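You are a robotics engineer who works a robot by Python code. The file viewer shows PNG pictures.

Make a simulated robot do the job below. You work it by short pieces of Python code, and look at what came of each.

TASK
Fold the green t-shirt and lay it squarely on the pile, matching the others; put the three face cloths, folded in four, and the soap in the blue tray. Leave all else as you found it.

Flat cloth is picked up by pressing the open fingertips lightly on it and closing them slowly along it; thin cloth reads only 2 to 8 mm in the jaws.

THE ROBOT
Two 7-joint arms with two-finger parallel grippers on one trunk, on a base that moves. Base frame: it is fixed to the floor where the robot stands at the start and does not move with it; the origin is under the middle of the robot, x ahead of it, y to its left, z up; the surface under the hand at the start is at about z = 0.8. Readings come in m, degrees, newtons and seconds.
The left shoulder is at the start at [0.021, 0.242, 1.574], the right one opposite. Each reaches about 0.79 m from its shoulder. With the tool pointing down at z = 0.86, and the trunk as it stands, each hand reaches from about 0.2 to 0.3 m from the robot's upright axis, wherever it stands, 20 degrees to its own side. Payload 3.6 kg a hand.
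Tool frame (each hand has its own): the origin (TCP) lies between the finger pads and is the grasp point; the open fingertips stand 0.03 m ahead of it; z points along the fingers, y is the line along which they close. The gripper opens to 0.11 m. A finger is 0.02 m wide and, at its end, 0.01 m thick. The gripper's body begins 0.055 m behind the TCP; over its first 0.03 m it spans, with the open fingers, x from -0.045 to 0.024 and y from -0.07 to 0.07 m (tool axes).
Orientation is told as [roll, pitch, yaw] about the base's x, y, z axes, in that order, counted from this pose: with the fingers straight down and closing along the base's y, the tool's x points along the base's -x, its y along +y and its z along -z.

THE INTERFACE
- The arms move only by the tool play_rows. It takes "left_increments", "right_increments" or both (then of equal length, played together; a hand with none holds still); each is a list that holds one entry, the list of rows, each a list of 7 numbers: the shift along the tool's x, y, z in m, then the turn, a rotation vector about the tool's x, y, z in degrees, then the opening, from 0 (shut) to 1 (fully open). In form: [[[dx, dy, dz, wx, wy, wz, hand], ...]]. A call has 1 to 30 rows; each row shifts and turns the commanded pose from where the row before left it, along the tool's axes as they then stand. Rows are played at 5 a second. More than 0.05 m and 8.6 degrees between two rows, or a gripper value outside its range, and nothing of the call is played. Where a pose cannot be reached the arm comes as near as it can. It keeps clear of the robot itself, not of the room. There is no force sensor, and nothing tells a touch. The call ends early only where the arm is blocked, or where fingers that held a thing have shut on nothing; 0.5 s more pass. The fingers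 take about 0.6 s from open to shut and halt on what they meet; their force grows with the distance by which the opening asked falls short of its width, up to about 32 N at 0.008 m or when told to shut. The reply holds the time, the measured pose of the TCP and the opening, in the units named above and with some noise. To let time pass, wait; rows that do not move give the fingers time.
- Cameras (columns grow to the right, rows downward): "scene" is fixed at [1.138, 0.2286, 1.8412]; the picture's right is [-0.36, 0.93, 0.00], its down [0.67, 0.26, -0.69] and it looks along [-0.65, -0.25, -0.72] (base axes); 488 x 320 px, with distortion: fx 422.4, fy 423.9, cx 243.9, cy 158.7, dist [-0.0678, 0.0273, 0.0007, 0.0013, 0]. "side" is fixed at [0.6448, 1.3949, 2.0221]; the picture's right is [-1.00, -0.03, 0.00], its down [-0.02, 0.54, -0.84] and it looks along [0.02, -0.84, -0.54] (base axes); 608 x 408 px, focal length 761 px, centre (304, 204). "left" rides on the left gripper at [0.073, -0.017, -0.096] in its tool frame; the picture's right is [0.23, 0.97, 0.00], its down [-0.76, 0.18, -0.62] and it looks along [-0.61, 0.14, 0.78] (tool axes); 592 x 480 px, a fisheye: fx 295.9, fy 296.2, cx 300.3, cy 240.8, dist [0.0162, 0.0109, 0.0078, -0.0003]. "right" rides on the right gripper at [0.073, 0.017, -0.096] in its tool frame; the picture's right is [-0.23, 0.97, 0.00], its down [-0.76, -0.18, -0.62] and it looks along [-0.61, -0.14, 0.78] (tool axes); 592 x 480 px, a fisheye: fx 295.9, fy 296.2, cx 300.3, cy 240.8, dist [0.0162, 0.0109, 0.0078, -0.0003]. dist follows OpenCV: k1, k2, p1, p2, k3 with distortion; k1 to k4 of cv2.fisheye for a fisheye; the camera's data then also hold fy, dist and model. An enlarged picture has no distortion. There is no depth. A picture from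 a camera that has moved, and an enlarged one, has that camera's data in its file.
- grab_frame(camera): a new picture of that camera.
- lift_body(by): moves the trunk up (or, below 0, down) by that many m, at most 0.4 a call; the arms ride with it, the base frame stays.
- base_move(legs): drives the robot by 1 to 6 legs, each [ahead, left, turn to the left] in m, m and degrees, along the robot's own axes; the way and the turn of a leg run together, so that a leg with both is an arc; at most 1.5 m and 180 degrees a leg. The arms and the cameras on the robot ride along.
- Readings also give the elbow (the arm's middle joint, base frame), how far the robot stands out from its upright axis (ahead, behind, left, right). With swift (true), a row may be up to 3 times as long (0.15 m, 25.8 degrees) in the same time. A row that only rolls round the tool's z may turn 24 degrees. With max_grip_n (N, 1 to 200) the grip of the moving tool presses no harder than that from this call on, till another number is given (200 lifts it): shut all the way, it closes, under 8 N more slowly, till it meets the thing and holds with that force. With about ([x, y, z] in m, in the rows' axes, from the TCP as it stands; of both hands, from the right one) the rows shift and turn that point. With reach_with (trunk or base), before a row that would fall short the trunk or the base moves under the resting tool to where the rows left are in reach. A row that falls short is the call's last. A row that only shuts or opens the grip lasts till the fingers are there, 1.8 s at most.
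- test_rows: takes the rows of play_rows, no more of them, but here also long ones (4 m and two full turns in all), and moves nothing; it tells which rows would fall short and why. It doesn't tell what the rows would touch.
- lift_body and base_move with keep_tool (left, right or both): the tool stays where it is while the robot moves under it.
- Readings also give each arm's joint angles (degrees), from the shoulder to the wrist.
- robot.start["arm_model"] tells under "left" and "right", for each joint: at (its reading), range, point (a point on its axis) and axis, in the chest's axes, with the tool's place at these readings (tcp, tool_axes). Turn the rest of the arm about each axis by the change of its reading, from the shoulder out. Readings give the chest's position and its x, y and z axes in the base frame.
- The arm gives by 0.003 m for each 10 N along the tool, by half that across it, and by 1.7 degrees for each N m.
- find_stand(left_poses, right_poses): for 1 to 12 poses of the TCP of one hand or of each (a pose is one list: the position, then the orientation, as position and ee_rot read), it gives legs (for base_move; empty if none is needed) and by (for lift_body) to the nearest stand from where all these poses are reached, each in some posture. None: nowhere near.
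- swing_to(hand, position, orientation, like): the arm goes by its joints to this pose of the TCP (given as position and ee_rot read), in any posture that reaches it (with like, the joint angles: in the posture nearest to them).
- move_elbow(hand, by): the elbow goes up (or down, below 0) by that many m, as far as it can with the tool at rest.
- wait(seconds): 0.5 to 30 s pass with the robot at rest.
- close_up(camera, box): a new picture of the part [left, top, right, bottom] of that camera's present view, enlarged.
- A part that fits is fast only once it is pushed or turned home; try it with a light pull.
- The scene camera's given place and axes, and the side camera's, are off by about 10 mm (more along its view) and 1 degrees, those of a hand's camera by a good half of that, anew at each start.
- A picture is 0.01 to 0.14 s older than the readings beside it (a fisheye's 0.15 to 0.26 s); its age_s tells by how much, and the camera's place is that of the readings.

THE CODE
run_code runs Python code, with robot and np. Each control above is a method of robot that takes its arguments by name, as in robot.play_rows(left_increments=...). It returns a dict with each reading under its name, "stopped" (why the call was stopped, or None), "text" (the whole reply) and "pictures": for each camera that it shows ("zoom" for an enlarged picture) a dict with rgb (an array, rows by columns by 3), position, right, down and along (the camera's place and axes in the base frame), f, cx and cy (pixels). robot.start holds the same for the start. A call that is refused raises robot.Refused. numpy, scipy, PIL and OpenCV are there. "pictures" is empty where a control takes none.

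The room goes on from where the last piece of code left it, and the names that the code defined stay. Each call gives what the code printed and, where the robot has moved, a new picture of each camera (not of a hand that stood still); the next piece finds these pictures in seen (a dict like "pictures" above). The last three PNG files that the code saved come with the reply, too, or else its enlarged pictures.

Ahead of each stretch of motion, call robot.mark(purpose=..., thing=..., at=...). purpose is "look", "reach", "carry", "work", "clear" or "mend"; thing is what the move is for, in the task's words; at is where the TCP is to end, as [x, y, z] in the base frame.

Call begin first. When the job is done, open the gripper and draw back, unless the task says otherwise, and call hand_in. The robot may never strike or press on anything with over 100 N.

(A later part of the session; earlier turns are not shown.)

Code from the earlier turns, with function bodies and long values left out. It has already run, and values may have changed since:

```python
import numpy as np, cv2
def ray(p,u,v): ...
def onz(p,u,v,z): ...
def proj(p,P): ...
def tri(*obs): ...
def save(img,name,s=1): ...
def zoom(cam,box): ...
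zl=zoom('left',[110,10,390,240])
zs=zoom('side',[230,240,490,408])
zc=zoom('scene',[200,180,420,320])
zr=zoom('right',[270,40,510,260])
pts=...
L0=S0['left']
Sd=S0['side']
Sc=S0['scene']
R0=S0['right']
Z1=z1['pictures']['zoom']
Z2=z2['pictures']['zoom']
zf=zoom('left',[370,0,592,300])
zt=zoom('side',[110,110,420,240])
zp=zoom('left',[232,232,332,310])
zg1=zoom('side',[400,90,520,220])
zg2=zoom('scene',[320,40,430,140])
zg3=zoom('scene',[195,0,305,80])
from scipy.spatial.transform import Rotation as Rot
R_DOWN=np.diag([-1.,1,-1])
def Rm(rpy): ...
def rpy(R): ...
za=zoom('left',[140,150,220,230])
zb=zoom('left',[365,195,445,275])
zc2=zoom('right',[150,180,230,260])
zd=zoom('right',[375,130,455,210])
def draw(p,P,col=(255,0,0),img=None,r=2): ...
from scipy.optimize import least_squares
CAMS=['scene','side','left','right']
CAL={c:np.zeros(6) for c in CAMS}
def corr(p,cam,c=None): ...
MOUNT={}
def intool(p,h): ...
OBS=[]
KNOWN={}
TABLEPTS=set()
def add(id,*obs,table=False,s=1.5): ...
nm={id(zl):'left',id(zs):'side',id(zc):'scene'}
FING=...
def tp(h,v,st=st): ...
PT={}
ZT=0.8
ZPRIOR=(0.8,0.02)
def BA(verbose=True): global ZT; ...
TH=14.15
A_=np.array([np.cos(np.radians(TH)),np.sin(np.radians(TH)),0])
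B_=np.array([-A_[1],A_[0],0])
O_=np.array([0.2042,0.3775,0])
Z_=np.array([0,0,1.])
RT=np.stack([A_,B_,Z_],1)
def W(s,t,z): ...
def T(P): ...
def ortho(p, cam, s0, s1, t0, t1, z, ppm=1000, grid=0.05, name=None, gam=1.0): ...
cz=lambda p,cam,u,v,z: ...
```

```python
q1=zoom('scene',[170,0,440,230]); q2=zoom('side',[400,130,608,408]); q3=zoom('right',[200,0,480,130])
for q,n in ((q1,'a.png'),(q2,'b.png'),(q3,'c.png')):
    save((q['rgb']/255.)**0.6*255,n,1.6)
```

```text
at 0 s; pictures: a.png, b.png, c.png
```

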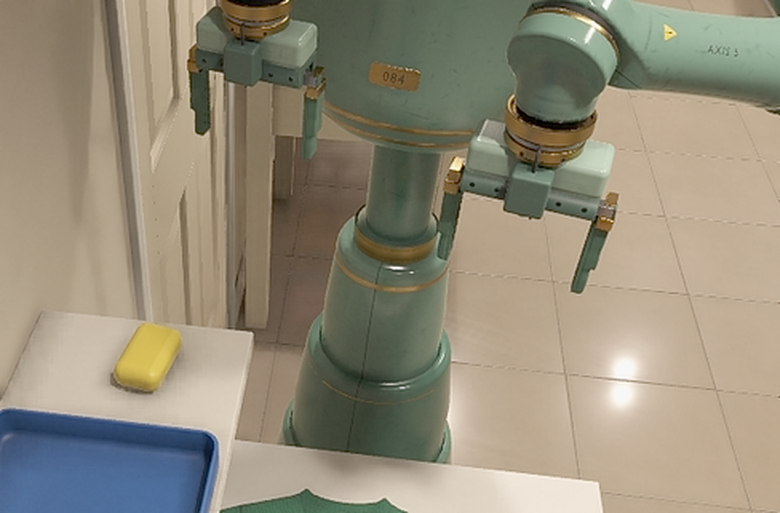

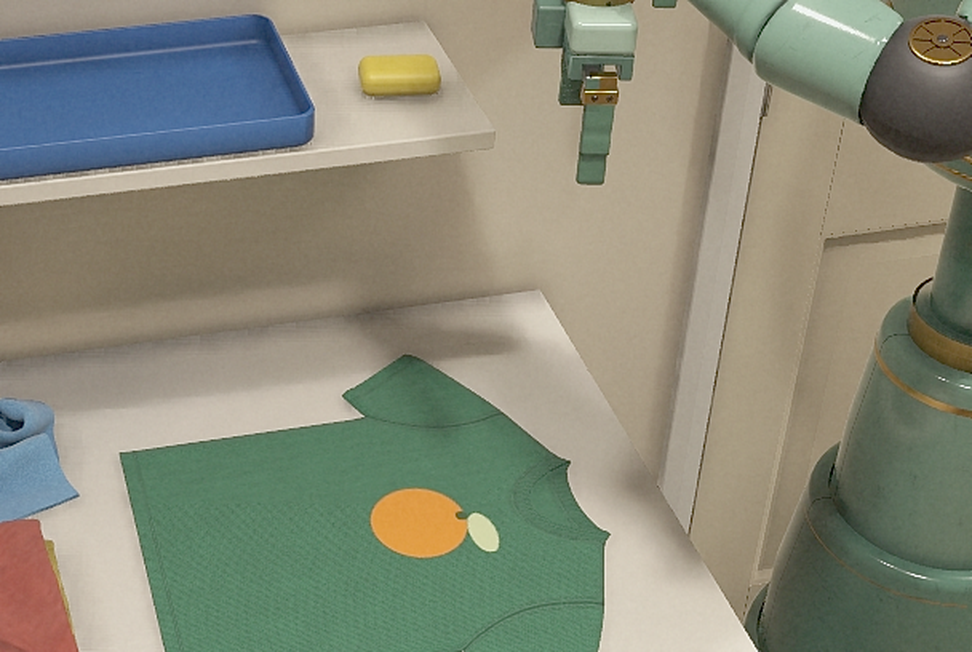

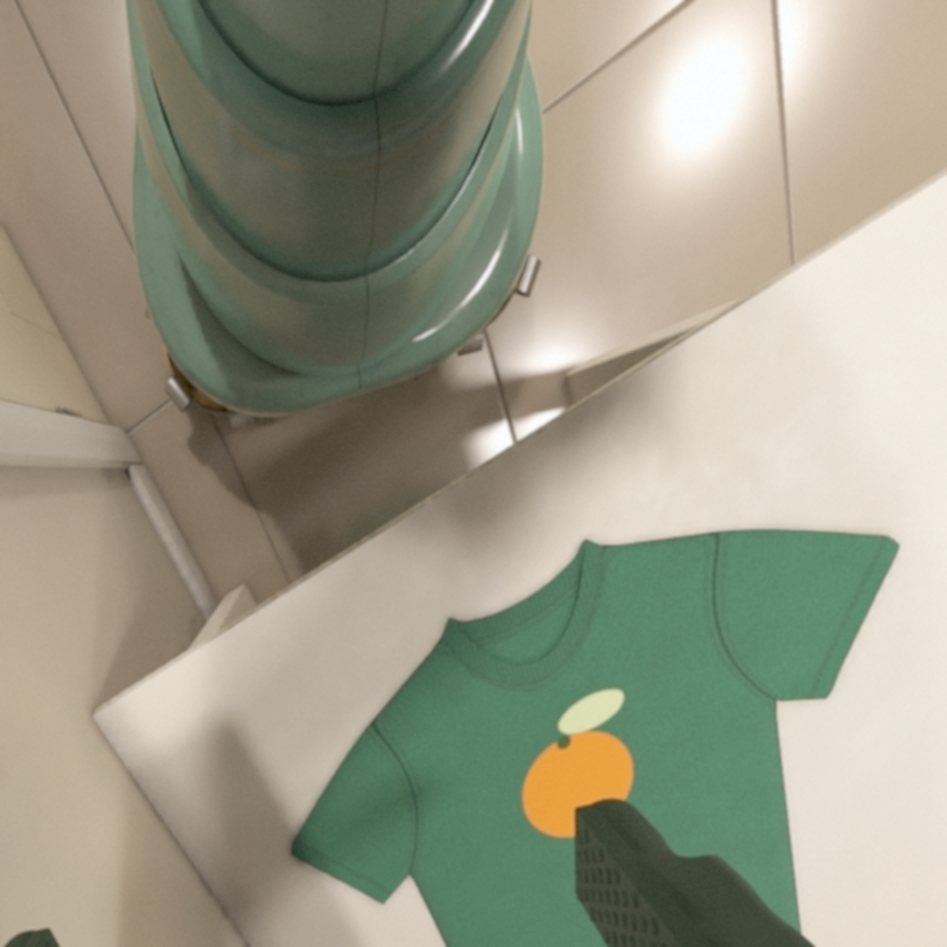

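```python
cw=lambda p,cam,u,v,z:onz(corr(p,cam),u,v,z)
k=1.6
for n,(u,v,z) in dict(wheelL=(535,290,0.06),wheelL2=(478,350,0.06),wheelR=(172,395,0.06),wheelR2=(240,422,0.06),front=(360,400,0.2),side=(543,170,0.2),sideR=(135,220,0.2)).items():
    print(n,cw(q3,'right',u/k,v/k,z))
for n,(u,v) in dict(legL1=(565,372),legL2=(567,403),legR1=(243,586),legR2=(255,603),skirt=(135,470)).items():
    print(n,T(cw(q3,'right',u/k,v/k,0)))
# column profile from silhouettes
def prof(p,cam,u,v):
    o,d=ray(corr(p,cam),u,v); lam=-(o[:2]@d[:2])/(d[:2]@d[:2]); X=o+lam*d; return round(X[2],3),round(np.hypot(*X[:2]),3)
print([prof(q1,'scene',u/k,v/k) for u,v in [(372,170),(437,170),(356,240),(337,260),(450,280),(325,320),(308,345),(450,360),(295,400),(285,420),(453,440),(330,120),(318,80),(360,140)]])
print([prof(q2,'side',u/k,v/k) for u,v in [(955,195),(932,290),(912,310),(880,340),(838,445),(815,470),(770,585),(748,620),(925,160)]])
zb2=zoom('left',[380,130,460,250]); save((zb2['rgb']/255.)**0.7*255,'a.png',1.3)
```

```text
wheelL [0.1537 0.2669 0.06  ]
wheelL2 [0.1944 0.1861 0.06  ]
wheelR [ 0.1373 -0.2487  0.06  ]
wheelR2 [ 0.1886 -0.1622  0.06  ]
front [0.212  0.0045 0.2   ]
side [0.0707 0.2445 0.2   ]
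sideR [-0.0022 -0.2189  0.2   ]
legL1 [ 0.0269 -0.0641  0.    ]
legL2 [ 0.0624 -0.0706  0.    ]
legR1 [ 0.0339 -0.6302  0.    ]
legR2 [ 0.0653 -0.6249  0.    ]
skirt [-0.1795 -0.6996  0.    ]
[(np.float64(1.086), np.float64(0.047)), (np.float64(1.099), np.float64(0.044)), (np.float64(0.958), np.float64(0.059)), (np.float64(0.917), np.float64(0.085)), (np.float64(0.908), np.float64(0.093)), (np.float64(0.789), np.float64(0.095)), (np.float64(0.73), np.float64(0.12)), (np.float64(0.743), np.float64(0.12)), (np.float64(0.591), np.float64(0.137)), (np.float64(0.537), np.float64(0.153)), (np.float64(0.555), np.float64(0.157)), (np.float64(1.164), np.float64(0.113)), (np.float64(1.224), np.float64(0.133)), (np.float64(1.134), np.float64(0.069))]
[(np.float64(1.116), np.float64(0.048)), (np.float64(1.007), np.float64(0.048)), (np.float64(0.979), np.float64(0.061)), (np.float64(0.936), np.float64(0.084)), (np.float64(0.794), np.float64(0.101)), (np.float64(0.755), np.float64(0.117)), (np.float64(0.581), np.float64(0.138)), (np.float64(0.523), np.float64(0.153)), (np.float64(1.147), np.float64(0.081))]
at 0 s; pictures: a.png
```

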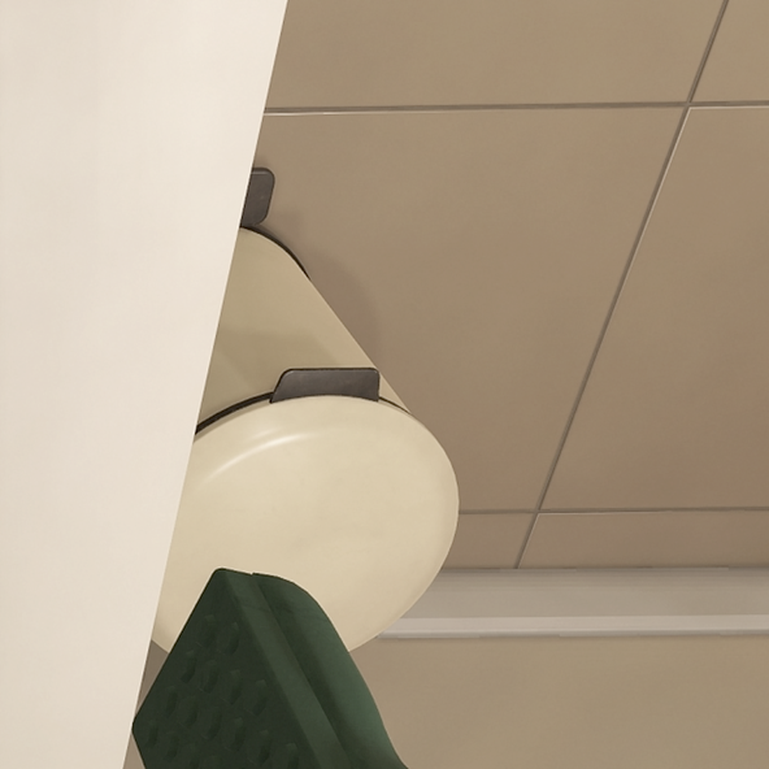

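```python
AM=robot.start['arm_model']
def rodr(ax,a):
    x,y,z=ax;K=np.array([[0,-z,y],[z,0,-x],[-y,x,0]]);return np.eye(3)+np.sin(a)*K+(1-np.cos(a))*K@K
AX={h:np.array(AM[h]['axis'])/np.linalg.norm(AM[h]['axis'],axis=1)[:,None] for h in AM}
PP={h:np.array(AM[h]['point']) for h in AM}
LIM={h:np.array(AM[h]['range']) for h in AM}
def fk(h,q):
    R=np.eye(3);p=np.zeros(3);P=[];Ax=[]
    for i in range(7):
        P.append(R@PP[h][i]+p);Ax.append(R@AX[h][i])
        Ri=rodr(AX[h][i],np.radians(q[i]-AM[h]['at'][i]));p=p+R@(PP[h][i]-Ri@PP[h][i]);R=R@Ri
    return R@np.array(AM[h]['tcp'])+p,R@np.array(AM[h]['tool_axes']).T,np.array(P),np.array(Ax)
def ik(h,p,R,q0,iters=60,center=0.02):
    q=np.array(q0,float);L=LIM[h];mid=L.mean(1);half=(L[:,1]-L[:,0])/2
    for it in range(iters):
        x,Rx,P,Ax=fk(h,q);e=np.r_[p-x,0.25*Rot.from_matrix(R@Rx.T).as_rotvec()]
        J=np.vstack([np.cross(Ax,x-P).T,0.25*Ax.T])
        Ji=J.T@np.linalg.inv(J@J.T+1e-4*np.eye(6))
        u=(q-mid)/half;g=-center*u**5*10
        dq=Ji@e+(np.eye(7)-np.linalg.pinv(J)@J)@g
        m=np.abs(dq).max(); dq*=min(1,0.3/max(m,1e-9))
        q=np.clip(q+np.degrees(dq),L[:,0],L[:,1])
    x,Rx,P,Ax=fk(h,q)
    return q,np.linalg.norm(p-x),np.degrees(np.linalg.norm(Rot.from_matrix(R@Rx.T).as_rotvec())),P
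def ikall(h,p,R,n=24,seed=0):
    rs=np.random.RandomState(seed);out=[]
    for i in range(n):
        q,e,a,P=ik(h,p,R,rs.uniform(LIM[h][:,0],LIM[h][:,1])*0.8,iters=90)
        if e<0.002 and a<0.5 and not any(np.abs(q-o[0]).max()<25 for o in out): out.append((q,P))
    return out
# orientation in table axes: yaw psi (0 = fingers close along s, camera on the robot's side), lean = wrist leans by phi toward table direction az
HEAD=TH-90
def RO(psi=0,phi=0,az=90):
    R=Rot.from_euler('z',HEAD+psi,degrees=True).as_matrix()@R_DOWN
    d=np.cos(np.radians(az))*A_+np.sin(np.radians(az))*B_
    return Rot.from_rotvec(np.cross(Z_,d)*np.radians(phi)).as_matrix()@R
def chest(s,t,z,hd=0):
    return W(s,t,z),Rot.from_euler('z',HEAD+hd,degrees=True).as_matrix()
def inchest(C,p,R): return C[1].T@(p-C[0]),C[1].T@R
C=chest(0.33,0.17,1.22)
for h,s,psi in (('left',0.51,-90),('right',0.10,90),('left',0.51,90),('right',0.10,-90)):
    print(h,psi)
    for q,P in ikall(h,*inchest(C,W(s,-0.262,0.83),RO(psi))): print('  ',q.round(0),'elbow',P[3].round(2))
```

```text
left -90
   [  72.   35. -102.   91. -129.   81.  127.] elbow [ 0.28  0.4  -0.09]
   [ 20.  -6.  -5.  91. 118. 146.  37.] elbow [ 0.16  0.21 -0.28]
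   [  35.   25.  -46.   91.   85. -123.   -6.] elbow [ 0.2   0.36 -0.23]
   [  53.   35.  -74.   91.   92. -101.   -5.] elbow [ 0.24  0.4  -0.16]
right 90
   [  72.   42. -101.   92. -128.   80.  122.] elbow [ 0.26 -0.43 -0.08]
   [ 20.  -6.   4.  92. 114. 146.  27.] elbow [ 0.15 -0.21 -0.28]
   [  24.   18.  -23.   92.   78. -137.  -15.] elbow [ 0.17 -0.33 -0.26]
   [  50.   41.  -70.   92.   92. -101.  -11.] elbow [ 0.22 -0.42 -0.15]
left 90
   [  76.   34. -108.   91. -125.   77.  -50.] elbow [ 0.28  0.39 -0.07]
   [  23.    6.  -18.   91.  137.  144. -127.] elbow [ 0.17  0.27 -0.28]
   [  21.  -20.   10.   91.   30. -139.  133.] elbow [ 0.15  0.14 -0.27]
right -90
   [  75.   41. -106.   92. -125.   77.  -56.] elbow [ 0.26 -0.43 -0.07]
   [  22.   11.  -14.   92.  139.  143. -132.] elbow [ 0.16 -0.29 -0.28]
   [  23.  -18.   17.   92.   29. -139.  125.] elbow [ 0.16 -0.15 -0.27]
at 0 s; pictures: none, as the robot has not moved
```

```python
ST=robot.start
def basepose(r=None):
    x,y,hd=(r or ST)['robot x, y, heading']; p=T([x,y,0]); return np.array([p[0],p[1],hd-TH])
def r2(a): a=np.radians(a);return np.array([[np.cos(a),-np.sin(a)],[np.sin(a),np.cos(a)]])
def Vm(th):
    a=np.radians(th)
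    return np.eye(2) if abs(a)<1e-6 else np.array([[np.sin(a),-(1-np.cos(a))],[1-np.cos(a),np.sin(a)]])/a
def leg(p,q):
    th=q[2]-p[2];v=np.linalg.solve(Vm(th),r2(-p[2])@(np.array(q[:2])-p[:2]));return [float(v[0]),float(v[1]),float(th)]
FOOT=np.array([[0.215,0.15],[0.2,0.2],[0.16,0.27],[-0.2,0.27],[-0.28,0.2],[-0.28,-0.2],[-0.2,-0.27],[0.16,-0.27],[0.2,-0.2],[0.215,-0.15]],np.float32)
def clear(p):
    out=[]
    for o in ([0.025,-0.025],[0.065,-0.025],[0.025,-0.07],[0.635,0.26],[0.635,0.32],[0.69,0.22]):
        l=r2(-p[2])@(np.array(o)-p[:2]);out.append(-cv2.pointPolygonTest(FOOT,(float(l[0]),float(l[1])),True))
    return min(out)
p=basepose();print(p)
WP=[p,np.array([-0.30,0.10,-30]),np.array([0.20,0.36,-90]),np.array([0.33,0.18,-90])]
LEGS=[leg(a,b) for a,b in zip(WP,WP[1:])];print(LEGS)
for a,l in zip(WP,LEGS):
    print([round(clear(np.r_[a[:2]+r2(a[2])@Vm(l[2]*u)@np.array(l[:2])*u,a[2]+l[2]*u]),3) for u in np.linspace(0,1,9)])
    print([round(clear(np.r_[a[:2]+r2(a[2])@np.array(l[:2])*u,a[2]+l[2]*u]),3) for u in np.linspace(0,1,9)])
```

```text
[ -0.2917  -0.3149 -14.05  ]
[[-0.1637898893250392, 0.38279183664863037, -15.95], [0.02600547044870127, 0.5895855227141121, -60.0], [0.18, 0.13, 0.0]]
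[0.098, 0.088, 0.079, 0.078, 0.077, 0.08, 0.094, 0.111, 0.129]
[0.098, 0.089, 0.082, 0.087, 0.091, 0.102, 0.122, 0.148, 0.177]
[0.129, 0.121, 0.116, 0.115, 0.119, 0.126, 0.137, 0.152, 0.165]
[0.129, 0.125, 0.135, 0.158, 0.192, 0.236, 0.289, 0.347, 0.367]
[0.165, 0.148, 0.126, 0.108, 0.091, 0.074, 0.06, 0.048, 0.035]
[0.165, 0.148, 0.126, 0.108, 0.091, 0.074, 0.06, 0.048, 0.035]
at 0 s; pictures: none, as the robot has not moved
```

```python
def show(r):
    global ST
    ST=r
    print('t',r['t'],'stopped',r['stopped'],'base',basepose(r).round(3),'chest z',r['chest position'][2])
    for h in ('left','right'):
        print(' ',h,T(r[h+'_position']),'rot',r[h+'_ee_rot'],'gap',r[h+'_finger_gap'],'q',r[h+'_joint angles'],'elb',T(r[h+'_elbow']).round(2))
robot.mark(purpose='reach',thing='green t-shirt',at=W(0.51,-0.262,0.83).tolist())
r=robot.base_move(legs=LEGS[:2]);show(r);print(r['text'])
```

```text
t 7.8 stopped None base [  0.211   0.354 -91.25 ] chest z 1.5733
  left [ 0.3981 -0.09    1.3333] rot [0.1, -0.4, -77.2] gap 0.1099 q [65.8, 39.9, -66.6, 102.7, 116.8, -125.2, 101.3] elb [0.63 0.08 1.48]
  right [0.1053 0.0226 1.3311] rot [-0.1, 0.6, -77.3] gap 0.1099 q [131.0, 4.8, -146.8, 120.8, 129.2, -36.9, 86.2] elb [-0.05  0.09  1.76]
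t: 7.8
left_position: [0.6122, 0.3875, 1.3333]
left_ee_rot: [0.1, -0.4, -77.2]
left_finger_gap: 0.1099
left_joint angles: [65.8, 39.9, -66.6, 102.7, 116.8, -125.2, 101.3]
left_elbow: [0.792, 0.6121, 1.4782]
right_position: [0.3008, 0.4252, 1.3311]
right_ee_rot: [-0.1, 0.6, -77.3]
right_finger_gap: 0.1099
right_joint angles: [131.0, 4.8, -146.8, 120.8, 129.2, -36.9, 86.2]
right_elbow: [0.139, 0.4491, 1.759]
trunk travel left (down, up): [-0.687, 0.076]
robot x, y, heading: [0.3222, 0.772, -77.1]
stands out: [0.49, 0.28, 0.49, 0.32]
chest position: [0.3233, 0.7696, 1.5733]
chest axes: [[0.2223, -0.975, -0.0017], [0.975, 0.2223, 0.0006], [-0.0002, -0.0018, 1.0]]
cut short: leg 2
at 8 s; pictures: scene, right, left, side
```

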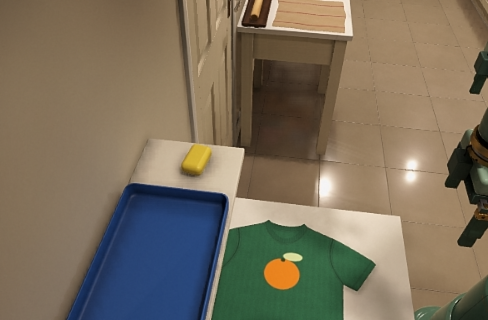

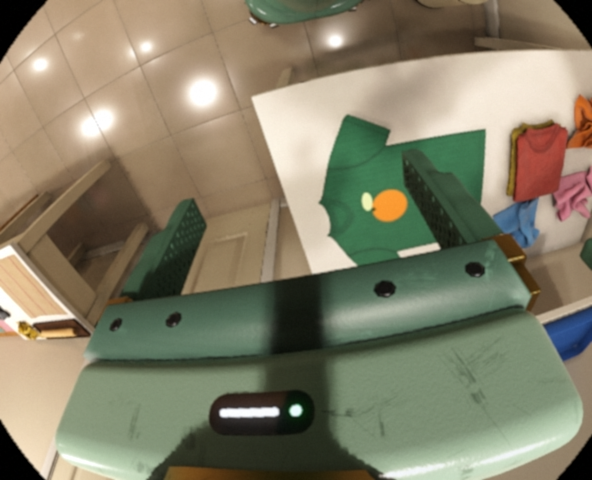

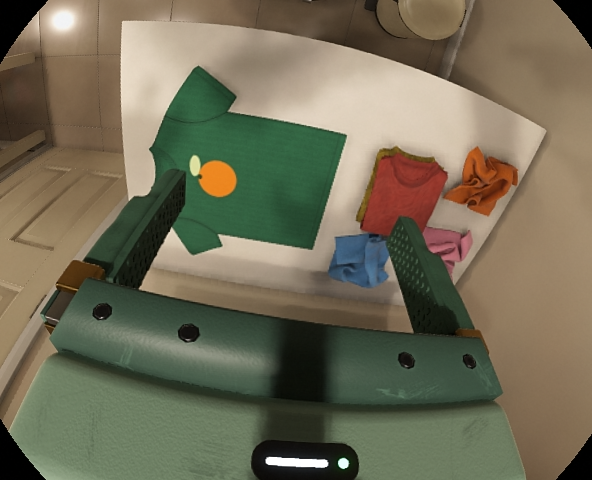

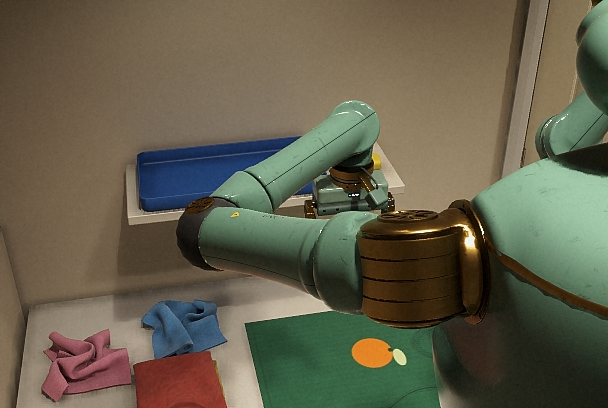

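```python
y1=zoom('left',[110,10,360,260]); y2=zoom('left',[320,100,560,300]); y3=zoom('right',[240,80,500,280])
for q,n in ((y1,'a.png'),(y2,'b.png'),(y3,'c.png')): save(q['rgb'],n,2)
for k in ('collarL','collarR','sleeveL_out','sleeveL_in','pitL','hemL','hemR','stem','tNL','sleeveR_out','sleeveR_in','blueC'):
    print(k,proj(corr(y1,'left'),PT[k])[0]*2,proj(corr(y3,'right'),PT[k])[0]*2,proj(corr(y2,'left'),PT[k])[0]*2)
```

```text
collarL [363.9875 770.3529] [309.0847 750.4371] [-634.3281  454.4563]
collarR [385.3519 919.4982] [341.0805 868.7273] [-612.7697  604.9558]
sleeveL_out [530.286 431.418] [421.8098 397.4142] [-466.5197  112.444 ]
sleeveL_in [698.8642 586.713 ] [597.4221 451.7875] [-296.4108  269.149 ]
pitL [665.8665 648.1507] [571.1749 521.3971] [-329.7081  331.1446]
hemL [1089.9722  744.6443] [1051.0891  399.3033] [ 98.2483 428.5143]
hemR [ 963.5865 1139.5553] [956.2395 854.7992] [-29.2849 827.0109]
stem [577.8674 887.936 ] [512.874  770.9754] [-418.5062  573.107 ]
tNL [99.2951 94.4586] [ 49.9511 325.0378] [-901.4238 -227.5749]
sleeveR_out [ 552.3756 1159.2043] [ 517.2324 1023.7773] [-444.2295  846.8383]
sleeveR_in [ 664.1602 1127.2977] [624.3265 956.7538] [-331.4299  814.642 ]
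blueC [1037.8965 1097.6926] [1041.4384  780.7182] [ 45.6998 784.7681]
at 8 s; pictures: a.png, b.png, c.png
```

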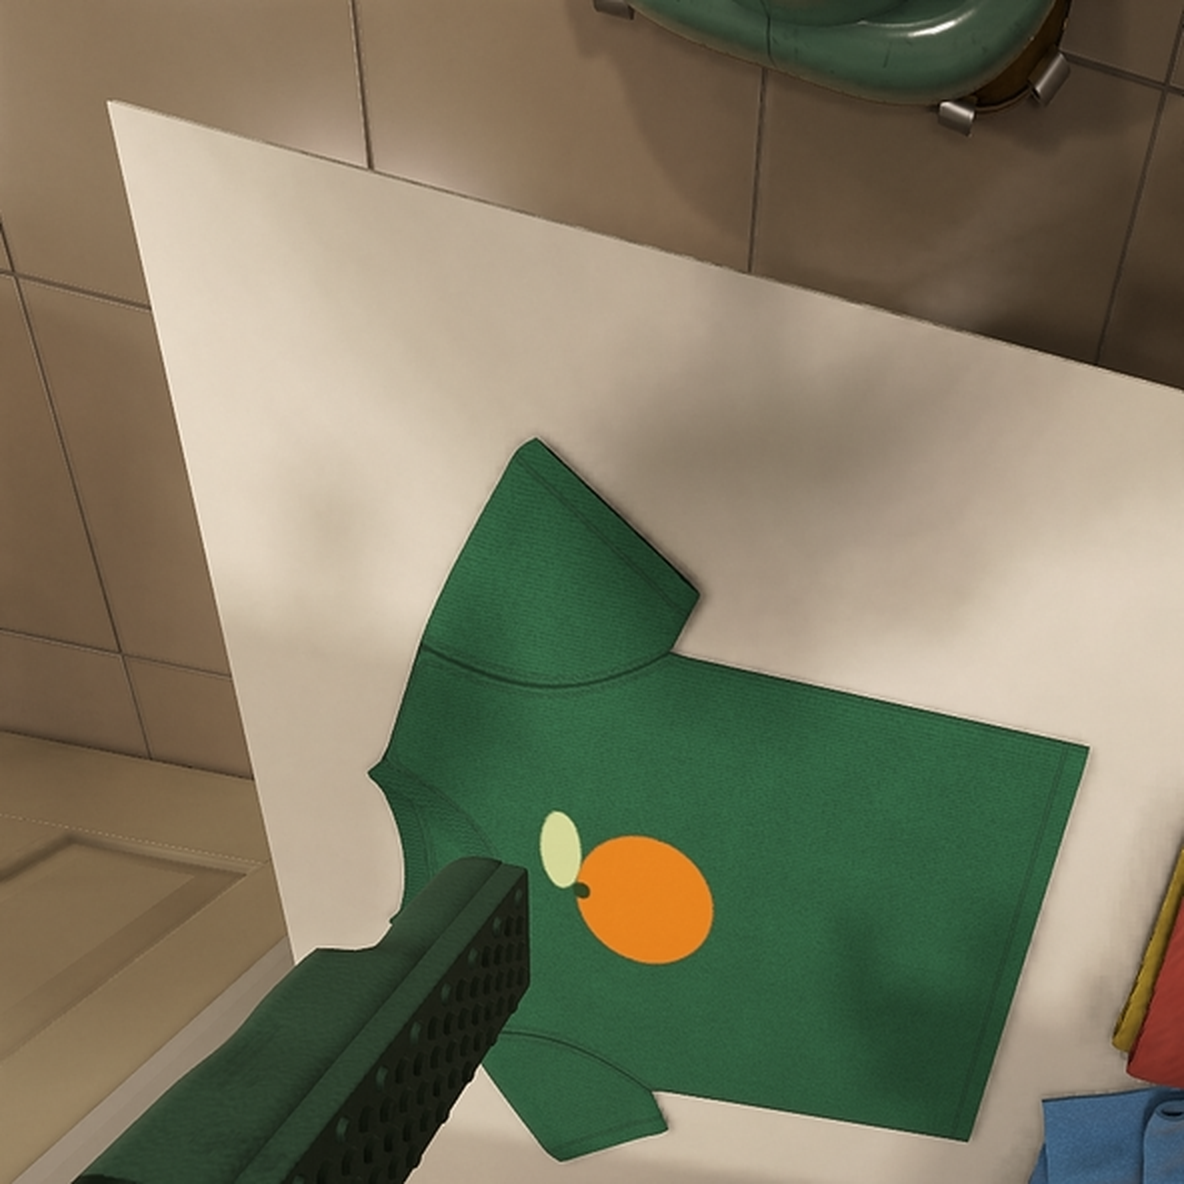

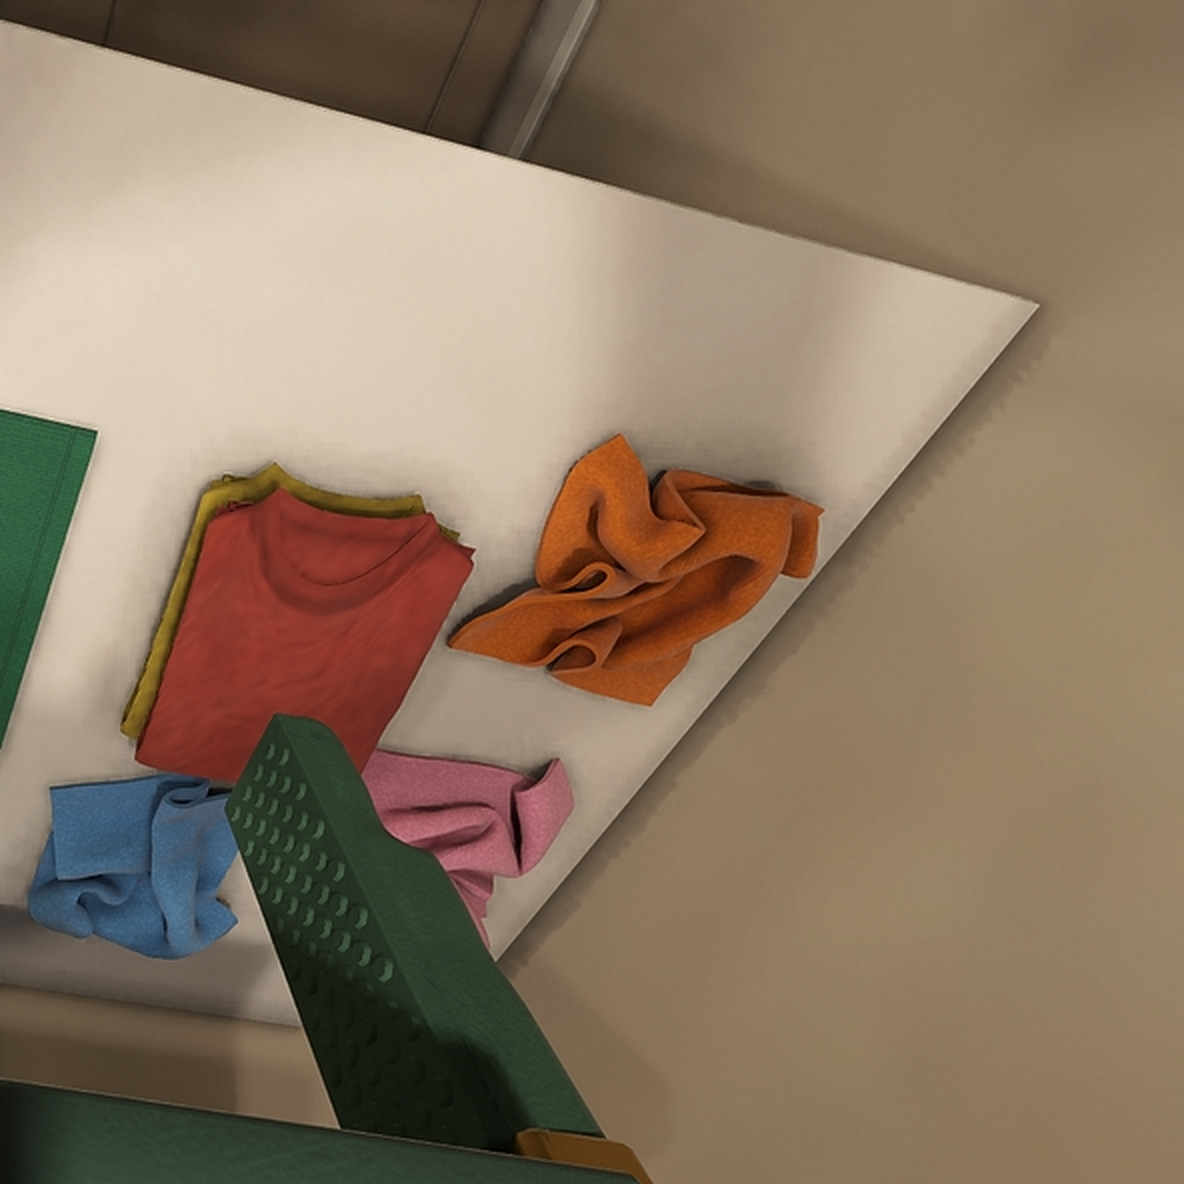

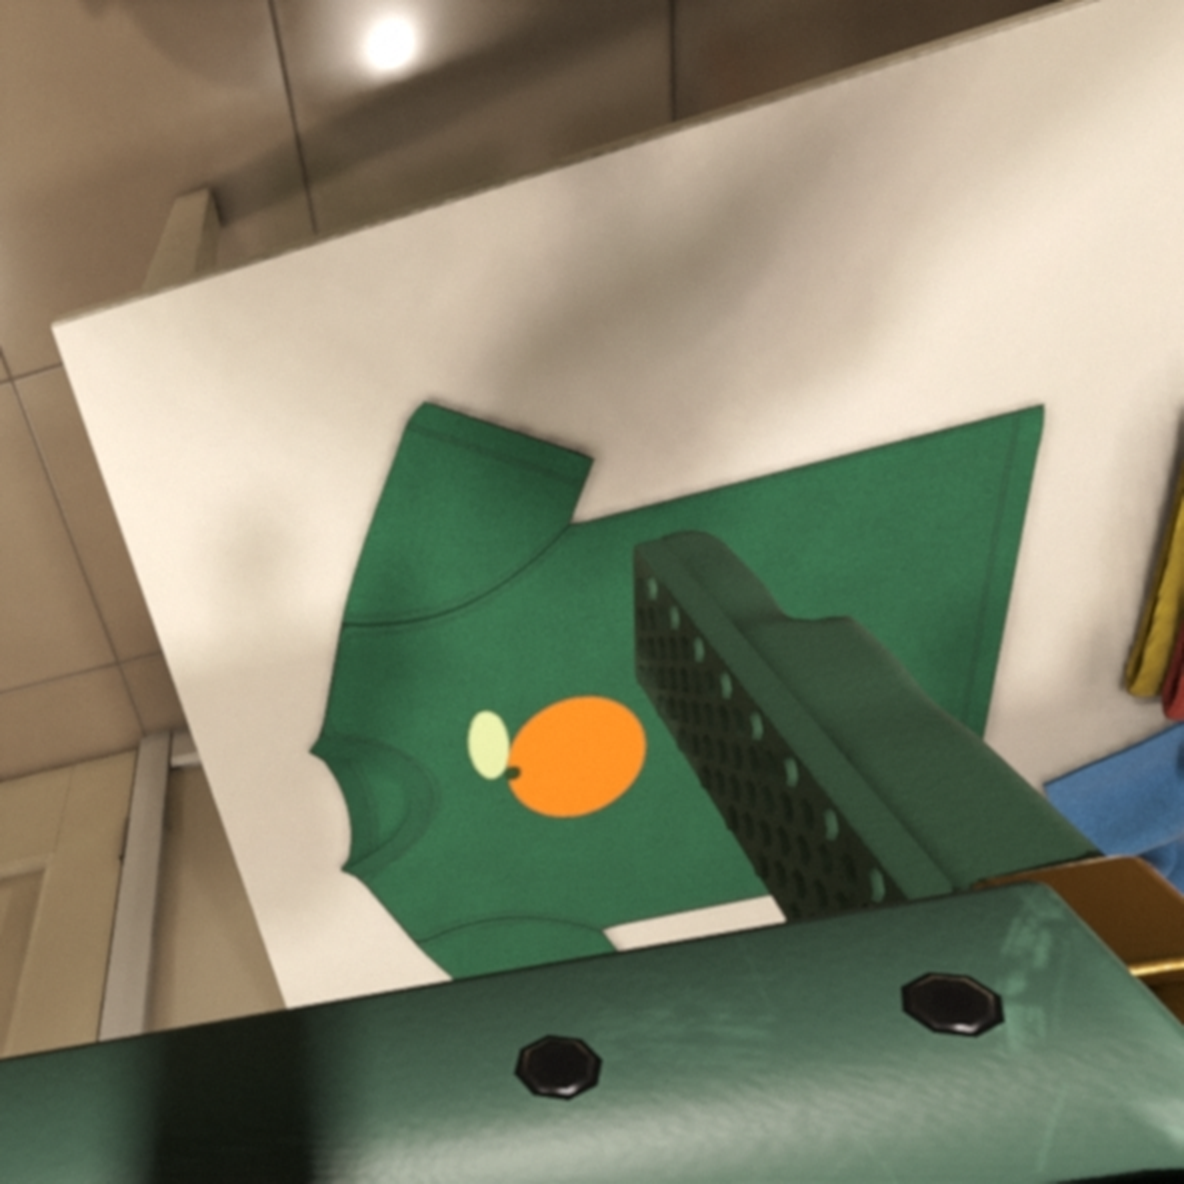

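```python
for k,(u,v) in dict(collarL=(368,772),sleeveL_out=(536,437),sleeveL_in=(701,594),pitL=(671,652),hemL=(1089,746),hemR=(968,1141),stem=(582,890),tNL=(107,100),sleeveR_out=(560,1162),sleeveR_in=(668,1130),blueC=(1043,1100),pitR=(653,1091),shL=(422,645)).items(): add(k,('left',y1,u/2-.25,v/2-.25))
for k,(u,v) in dict(collarL=(310,749),collarR=(342,868),sleeveL_out=(427,401),sleeveL_in=(595,458),pitL=(571,523),hemL=(1045,404),stem=(513,772),tNL=(51,324),blueC=(1044,783),pitR=(603,929),shL=(343,624)).items(): add(k,('right',y3,u/2-.25,v/2-.25))
add('tFL',('left',y2,520,152),table=True)
BA()
for k,v in PT.items():
    if k[0]!='g': print(k,T(v))
def tt(*o):
    X,e=tri(*[(corr(p,c),u,v) for c,p,u,v in o]); return T(X),e
for n,o in dict(c1=[(521,233),(279,488)],c2=[(526,378),(430,512)],far1=[(60,208),(138,762)],near1=[(478,181),(215,518)],near2=[(485,438),(473,565)],ol1=[(536,200),(275,462)],ol2=[(530,347),(420,495)]).items():
    print(n,tt(('left',zp,*o[0]),('left',y2,o[1][0]/2,o[1][1]/2)))
print('leg',cz(y3,'right',104,94,0),cz(y3,'right',110,111,0),cz(y3,'right',88,99,0))
L1=seen['left']; print('pedal',cz(L1,'left',365,9,0.02),cz(L1,'left',377,11,0.02),'wheel',cz(y1,'left',533,32,0.07),cz(y1,'left',525,52,0.07),cz(y1,'left',484,66,0.07))
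ortho(y2,'left',0.55,1.05,-0.68,-0.05,0.82,ppm=1800,name='a.png')
ortho(y2,'left',0.55,0.85,-0.45,-0.12,0.837,ppm=2500,name='b.png');
```

```text
cost 32.35050039675766 ZT 0.8017562256603535 +- 0.0031384974395722545 [0.0095 0.0298]
scene [-0.0005 -0.0015  0.008 ] [ 1.3277 -0.5183 -1.2563]
side [-0.0037  0.0011 -0.0084] [ 0.2219 -0.2026  0.0002]
left [ 0.004  -0.0005 -0.0014] [ 1.3308 -0.0794 -0.2405]
right [ 0.0002  0.0036 -0.0044] [-0.9945  0.3695  0.7656]
  big left shelfNF [-4.0049  0.8307]
fing [ 1.2905 -0.5893 -0.6841  1.7791 -0.8252 -0.5399  1.3496 -0.0886 -1.0028
  1.7516  1.146  -2.1254  0.7715  0.0566 -1.1301 -0.1389]
blueC [ 0.5736 -0.4592  0.8025]
collarL [ 0.0754 -0.2957  0.8012]
collarR [ 0.0757 -0.4034  0.8015]
hemL [ 0.5248 -0.1831  0.8016]
hemR [ 0.5248 -0.5145  0.8021]
pitL [ 0.2621 -0.1819  0.8015]
pitR [ 0.2635 -0.5171  0.8012]
shL [ 0.1166 -0.2088  0.8017]
shR [ 0.1178 -0.4902  0.8021]
shelfNB [ 0.1596 -0.6989  1.1661]
shelfNF [ 0.1611 -0.4657  1.1673]
sleeveL_in [ 0.2785 -0.1456  0.8029]
sleeveL_out [ 0.187  -0.0897  0.8016]
sleeveR_in [ 0.2787 -0.553   0.8026]
sleeveR_out [ 0.1873 -0.609   0.8017]
stem [ 0.2098 -0.3499  0.8022]
tFR [ 1.0368 -0.696   0.8018]
tNL [ 0.0005 -0.0007  0.8011]
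tNR [ 0.0022 -0.6929  0.8015]
tFL [1.0398 0.0001 0.8018]
c1 (array([ 0.6404, -0.1853,  0.8306]), [0.0001, 0.0001])
c2 (array([ 0.7409, -0.1802,  0.8284]), [0.0003, 0.0003])
far1 (array([ 0.6232, -0.4011,  0.8309]), [0.0012, 0.0012])
near1 (array([ 0.6048, -0.2076,  0.8372]), [0.0023, 0.0023])
near2 (array([ 0.7788, -0.2023,  0.837 ]), [0.0027, 0.0027])
ol1 (array([ 0.6411, -0.1769,  0.8062]), [0.0002, 0.0002])
ol2 (array([ 0.7418, -0.1771,  0.806 ]), [0.0005, 0.0005])
leg [ 0.065  -0.0366  0.    ] [ 0.0692 -0.0717  0.    ] [ 0.0272 -0.0363  0.    ]
pedal [0.6201 0.2117 0.02  ] [0.6733 0.2192 0.02  ] wheel [0.4669 0.2352 0.07  ] [0.4594 0.2059 0.07  ] [0.3851 0.1702 0.07  ]
at 8 s; pictures: a.png, b.png
```

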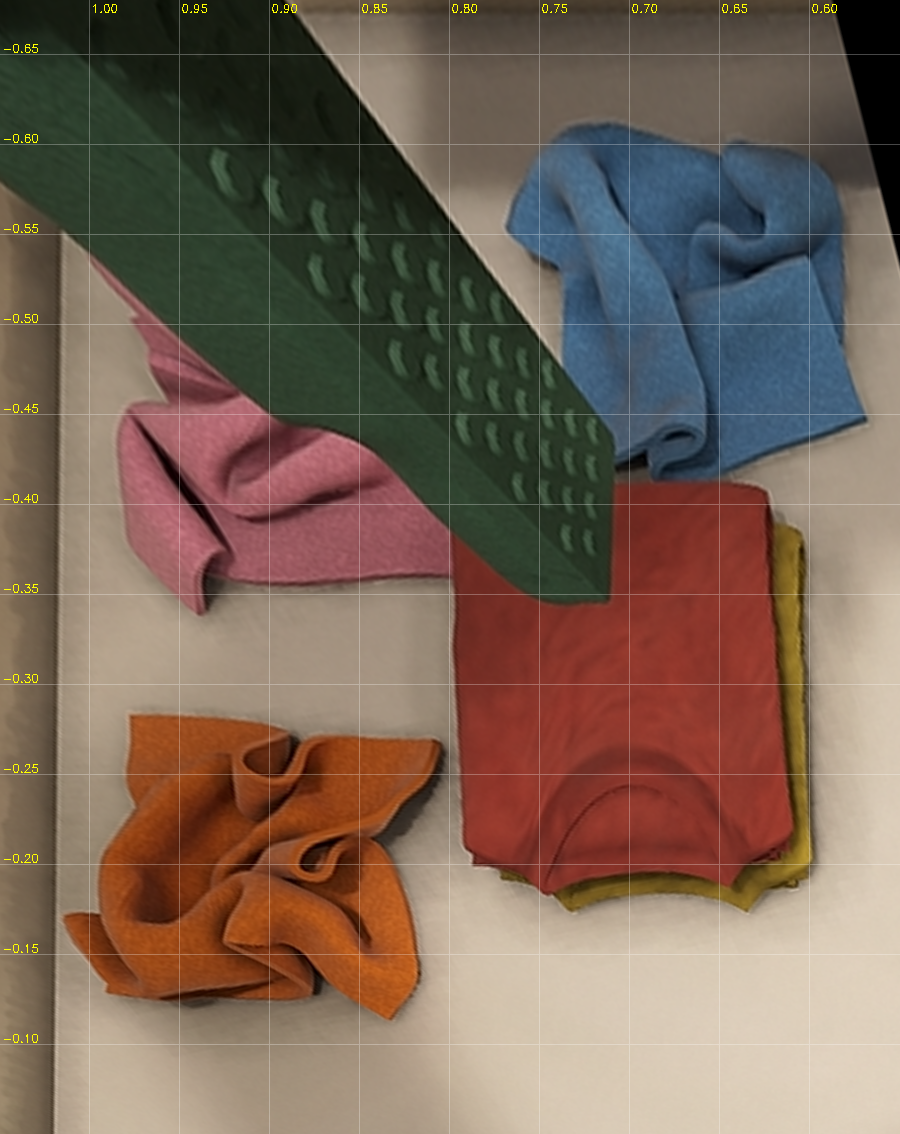

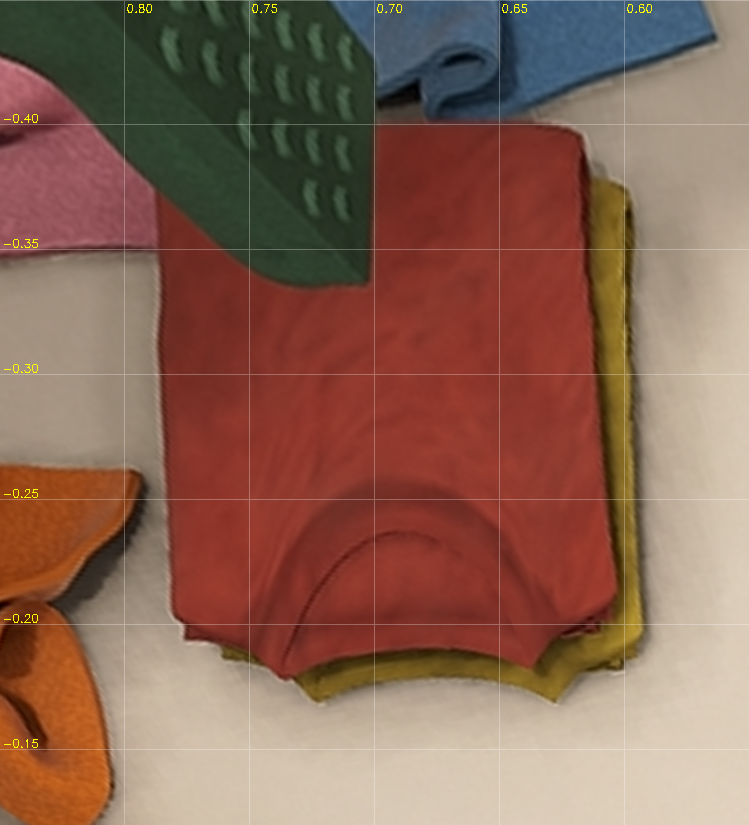

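```python
l=leg(basepose(),np.array([0.315,0.18,-90]));print(l)
r=robot.base_move(legs=[l]);show(r);print(r['text'][-80:])
if abs(basepose()[1]-0.18)<0.03:
    r=robot.lift_body(by=-0.29);show(r);print(r['text'][-400:])
```

```text
[0.17254118055231496, 0.10603072083117807, 1.25]
t 10.6 stopped None base [  0.316   0.182 -90.15 ] chest z 1.5734
  left [ 0.5085 -0.2576  1.3333] rot [0.1, -0.5, -76.3] gap 0.1099 q [65.8, 39.9, -66.6, 102.7, 116.9, -125.2, 101.3] elb [ 0.73 -0.08  1.48]
  right [ 0.2135 -0.1496  1.3312] rot [-0.1, 0.6, -76.4] gap 0.1099 q [130.9, 4.8, -146.8, 120.8, 129.2, -36.9, 86.2] elb [ 0.06 -0.09  1.76]
 axes: [[0.238, -0.9713, -0.0014], [0.9713, 0.238, 0.0004], [0.0, -0.0015, 1.0]]
t 14.7 stopped None base [  0.316   0.182 -90.15 ] chest z 1.2834
  left [ 0.5087 -0.2579  1.0441] rot [0.0, -0.5, -76.3] gap 0.1099 q [87.0, 45.3, -89.6, 109.5, 116.3, -105.3, 97.6] elb [ 0.76 -0.11  1.25]
  right [ 0.2147 -0.1495  1.0417] rot [-0.1, 0.6, -76.4] gap 0.1099 q [132.1, 10.7, -140.6, 126.3, 118.2, -44.0, 101.1] elb [ 0.03 -0.12  1.45]
, -76.4]
right_finger_gap: 0.1099
right_joint angles: [132.1, 10.7, -140.6, 126.3, 118.2, -44.0, 101.1]
right_elbow: [0.265, 0.266, 1.4549]
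trunk travel left (down, up): [-0.397, 0.366]
robot x, y, heading: [0.466, 0.6311, -76.0]
stands out: [0.49, 0.32, 0.5, 0.35]
chest position: [0.4722, 0.6037, 1.2834]
chest axes: [[0.2374, -0.9685, -0.0751], [0.9712, 0.2381, -0.0001], [0.018, -0.0729, 0.9972]]
at 15 s; pictures: scene, right, left, side
```

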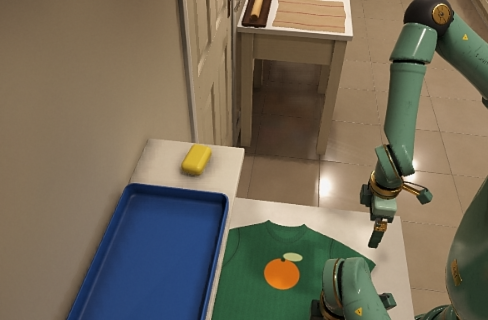

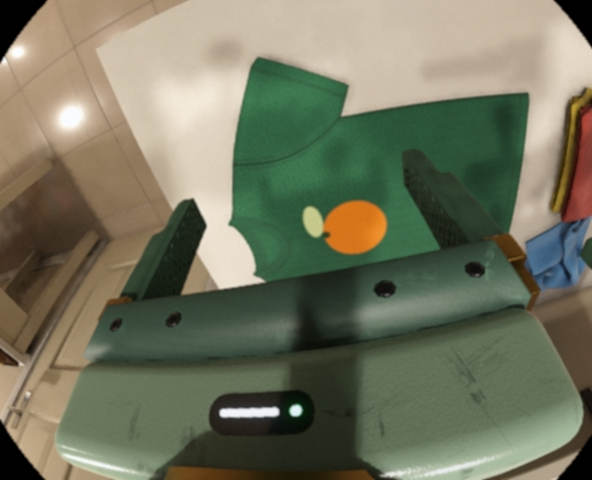

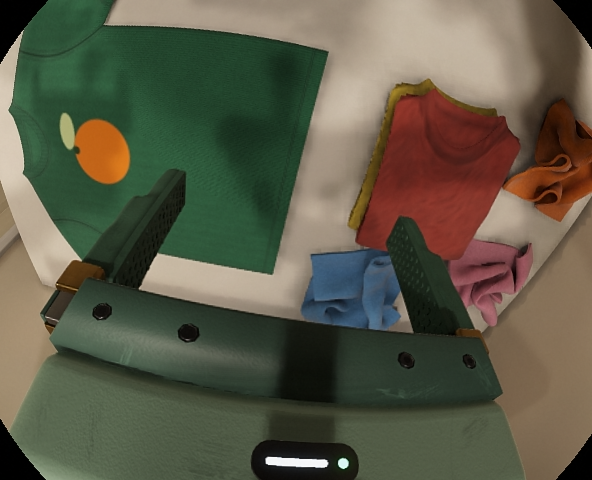

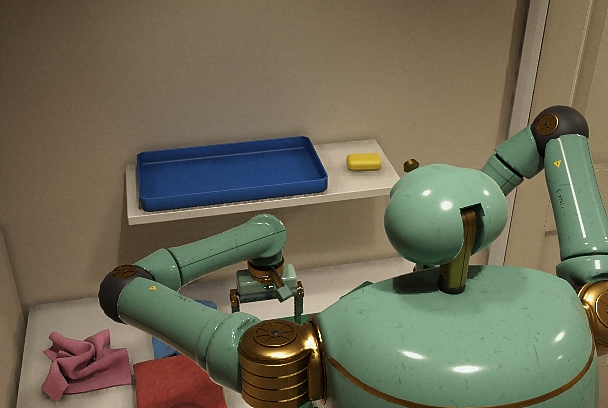

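```python
x1=zoom('left',[40,20,360,300]); x2=zoom('left',[290,60,592,340]); x3=zoom('right',[210,40,540,290])
for q,n in ((x1,'a.png'),(x2,'b.png'),(x3,'c.png')): save(q['rgb'],n,2)
for k in ('collarL','collarR','sleeveL_out','sleeveL_in','pitL','hemL','hemR','stem','blueC'):
    print(k,proj(corr(x1,'left'),PT[k])[0]*2,proj(corr(x3,'right'),PT[k])[0]*2)
```

```text
collarL [-39.153  454.6549] [ 91.9878 859.8872]
collarR [110.804  707.8113] [155.8448 986.8337]
sleeveL_out [ -93.3932 -396.3376] [154.313  377.8233]
sleeveL_in [376.746   66.8289] [412.9188 473.9131]
pitL [363.0833 211.4833] [385.4254 574.1459]
hemL [1086.71    425.3011] [1051.0203  404.9154]
hemR [ 949.8164 1007.6703] [848.516  981.3777]
stem [364.5638 663.1109] [339.4812 886.7657]
blueC [1037.7177  960.7183] [957.1633 906.1861]
at 15 s; pictures: a.png, b.png, c.png
```

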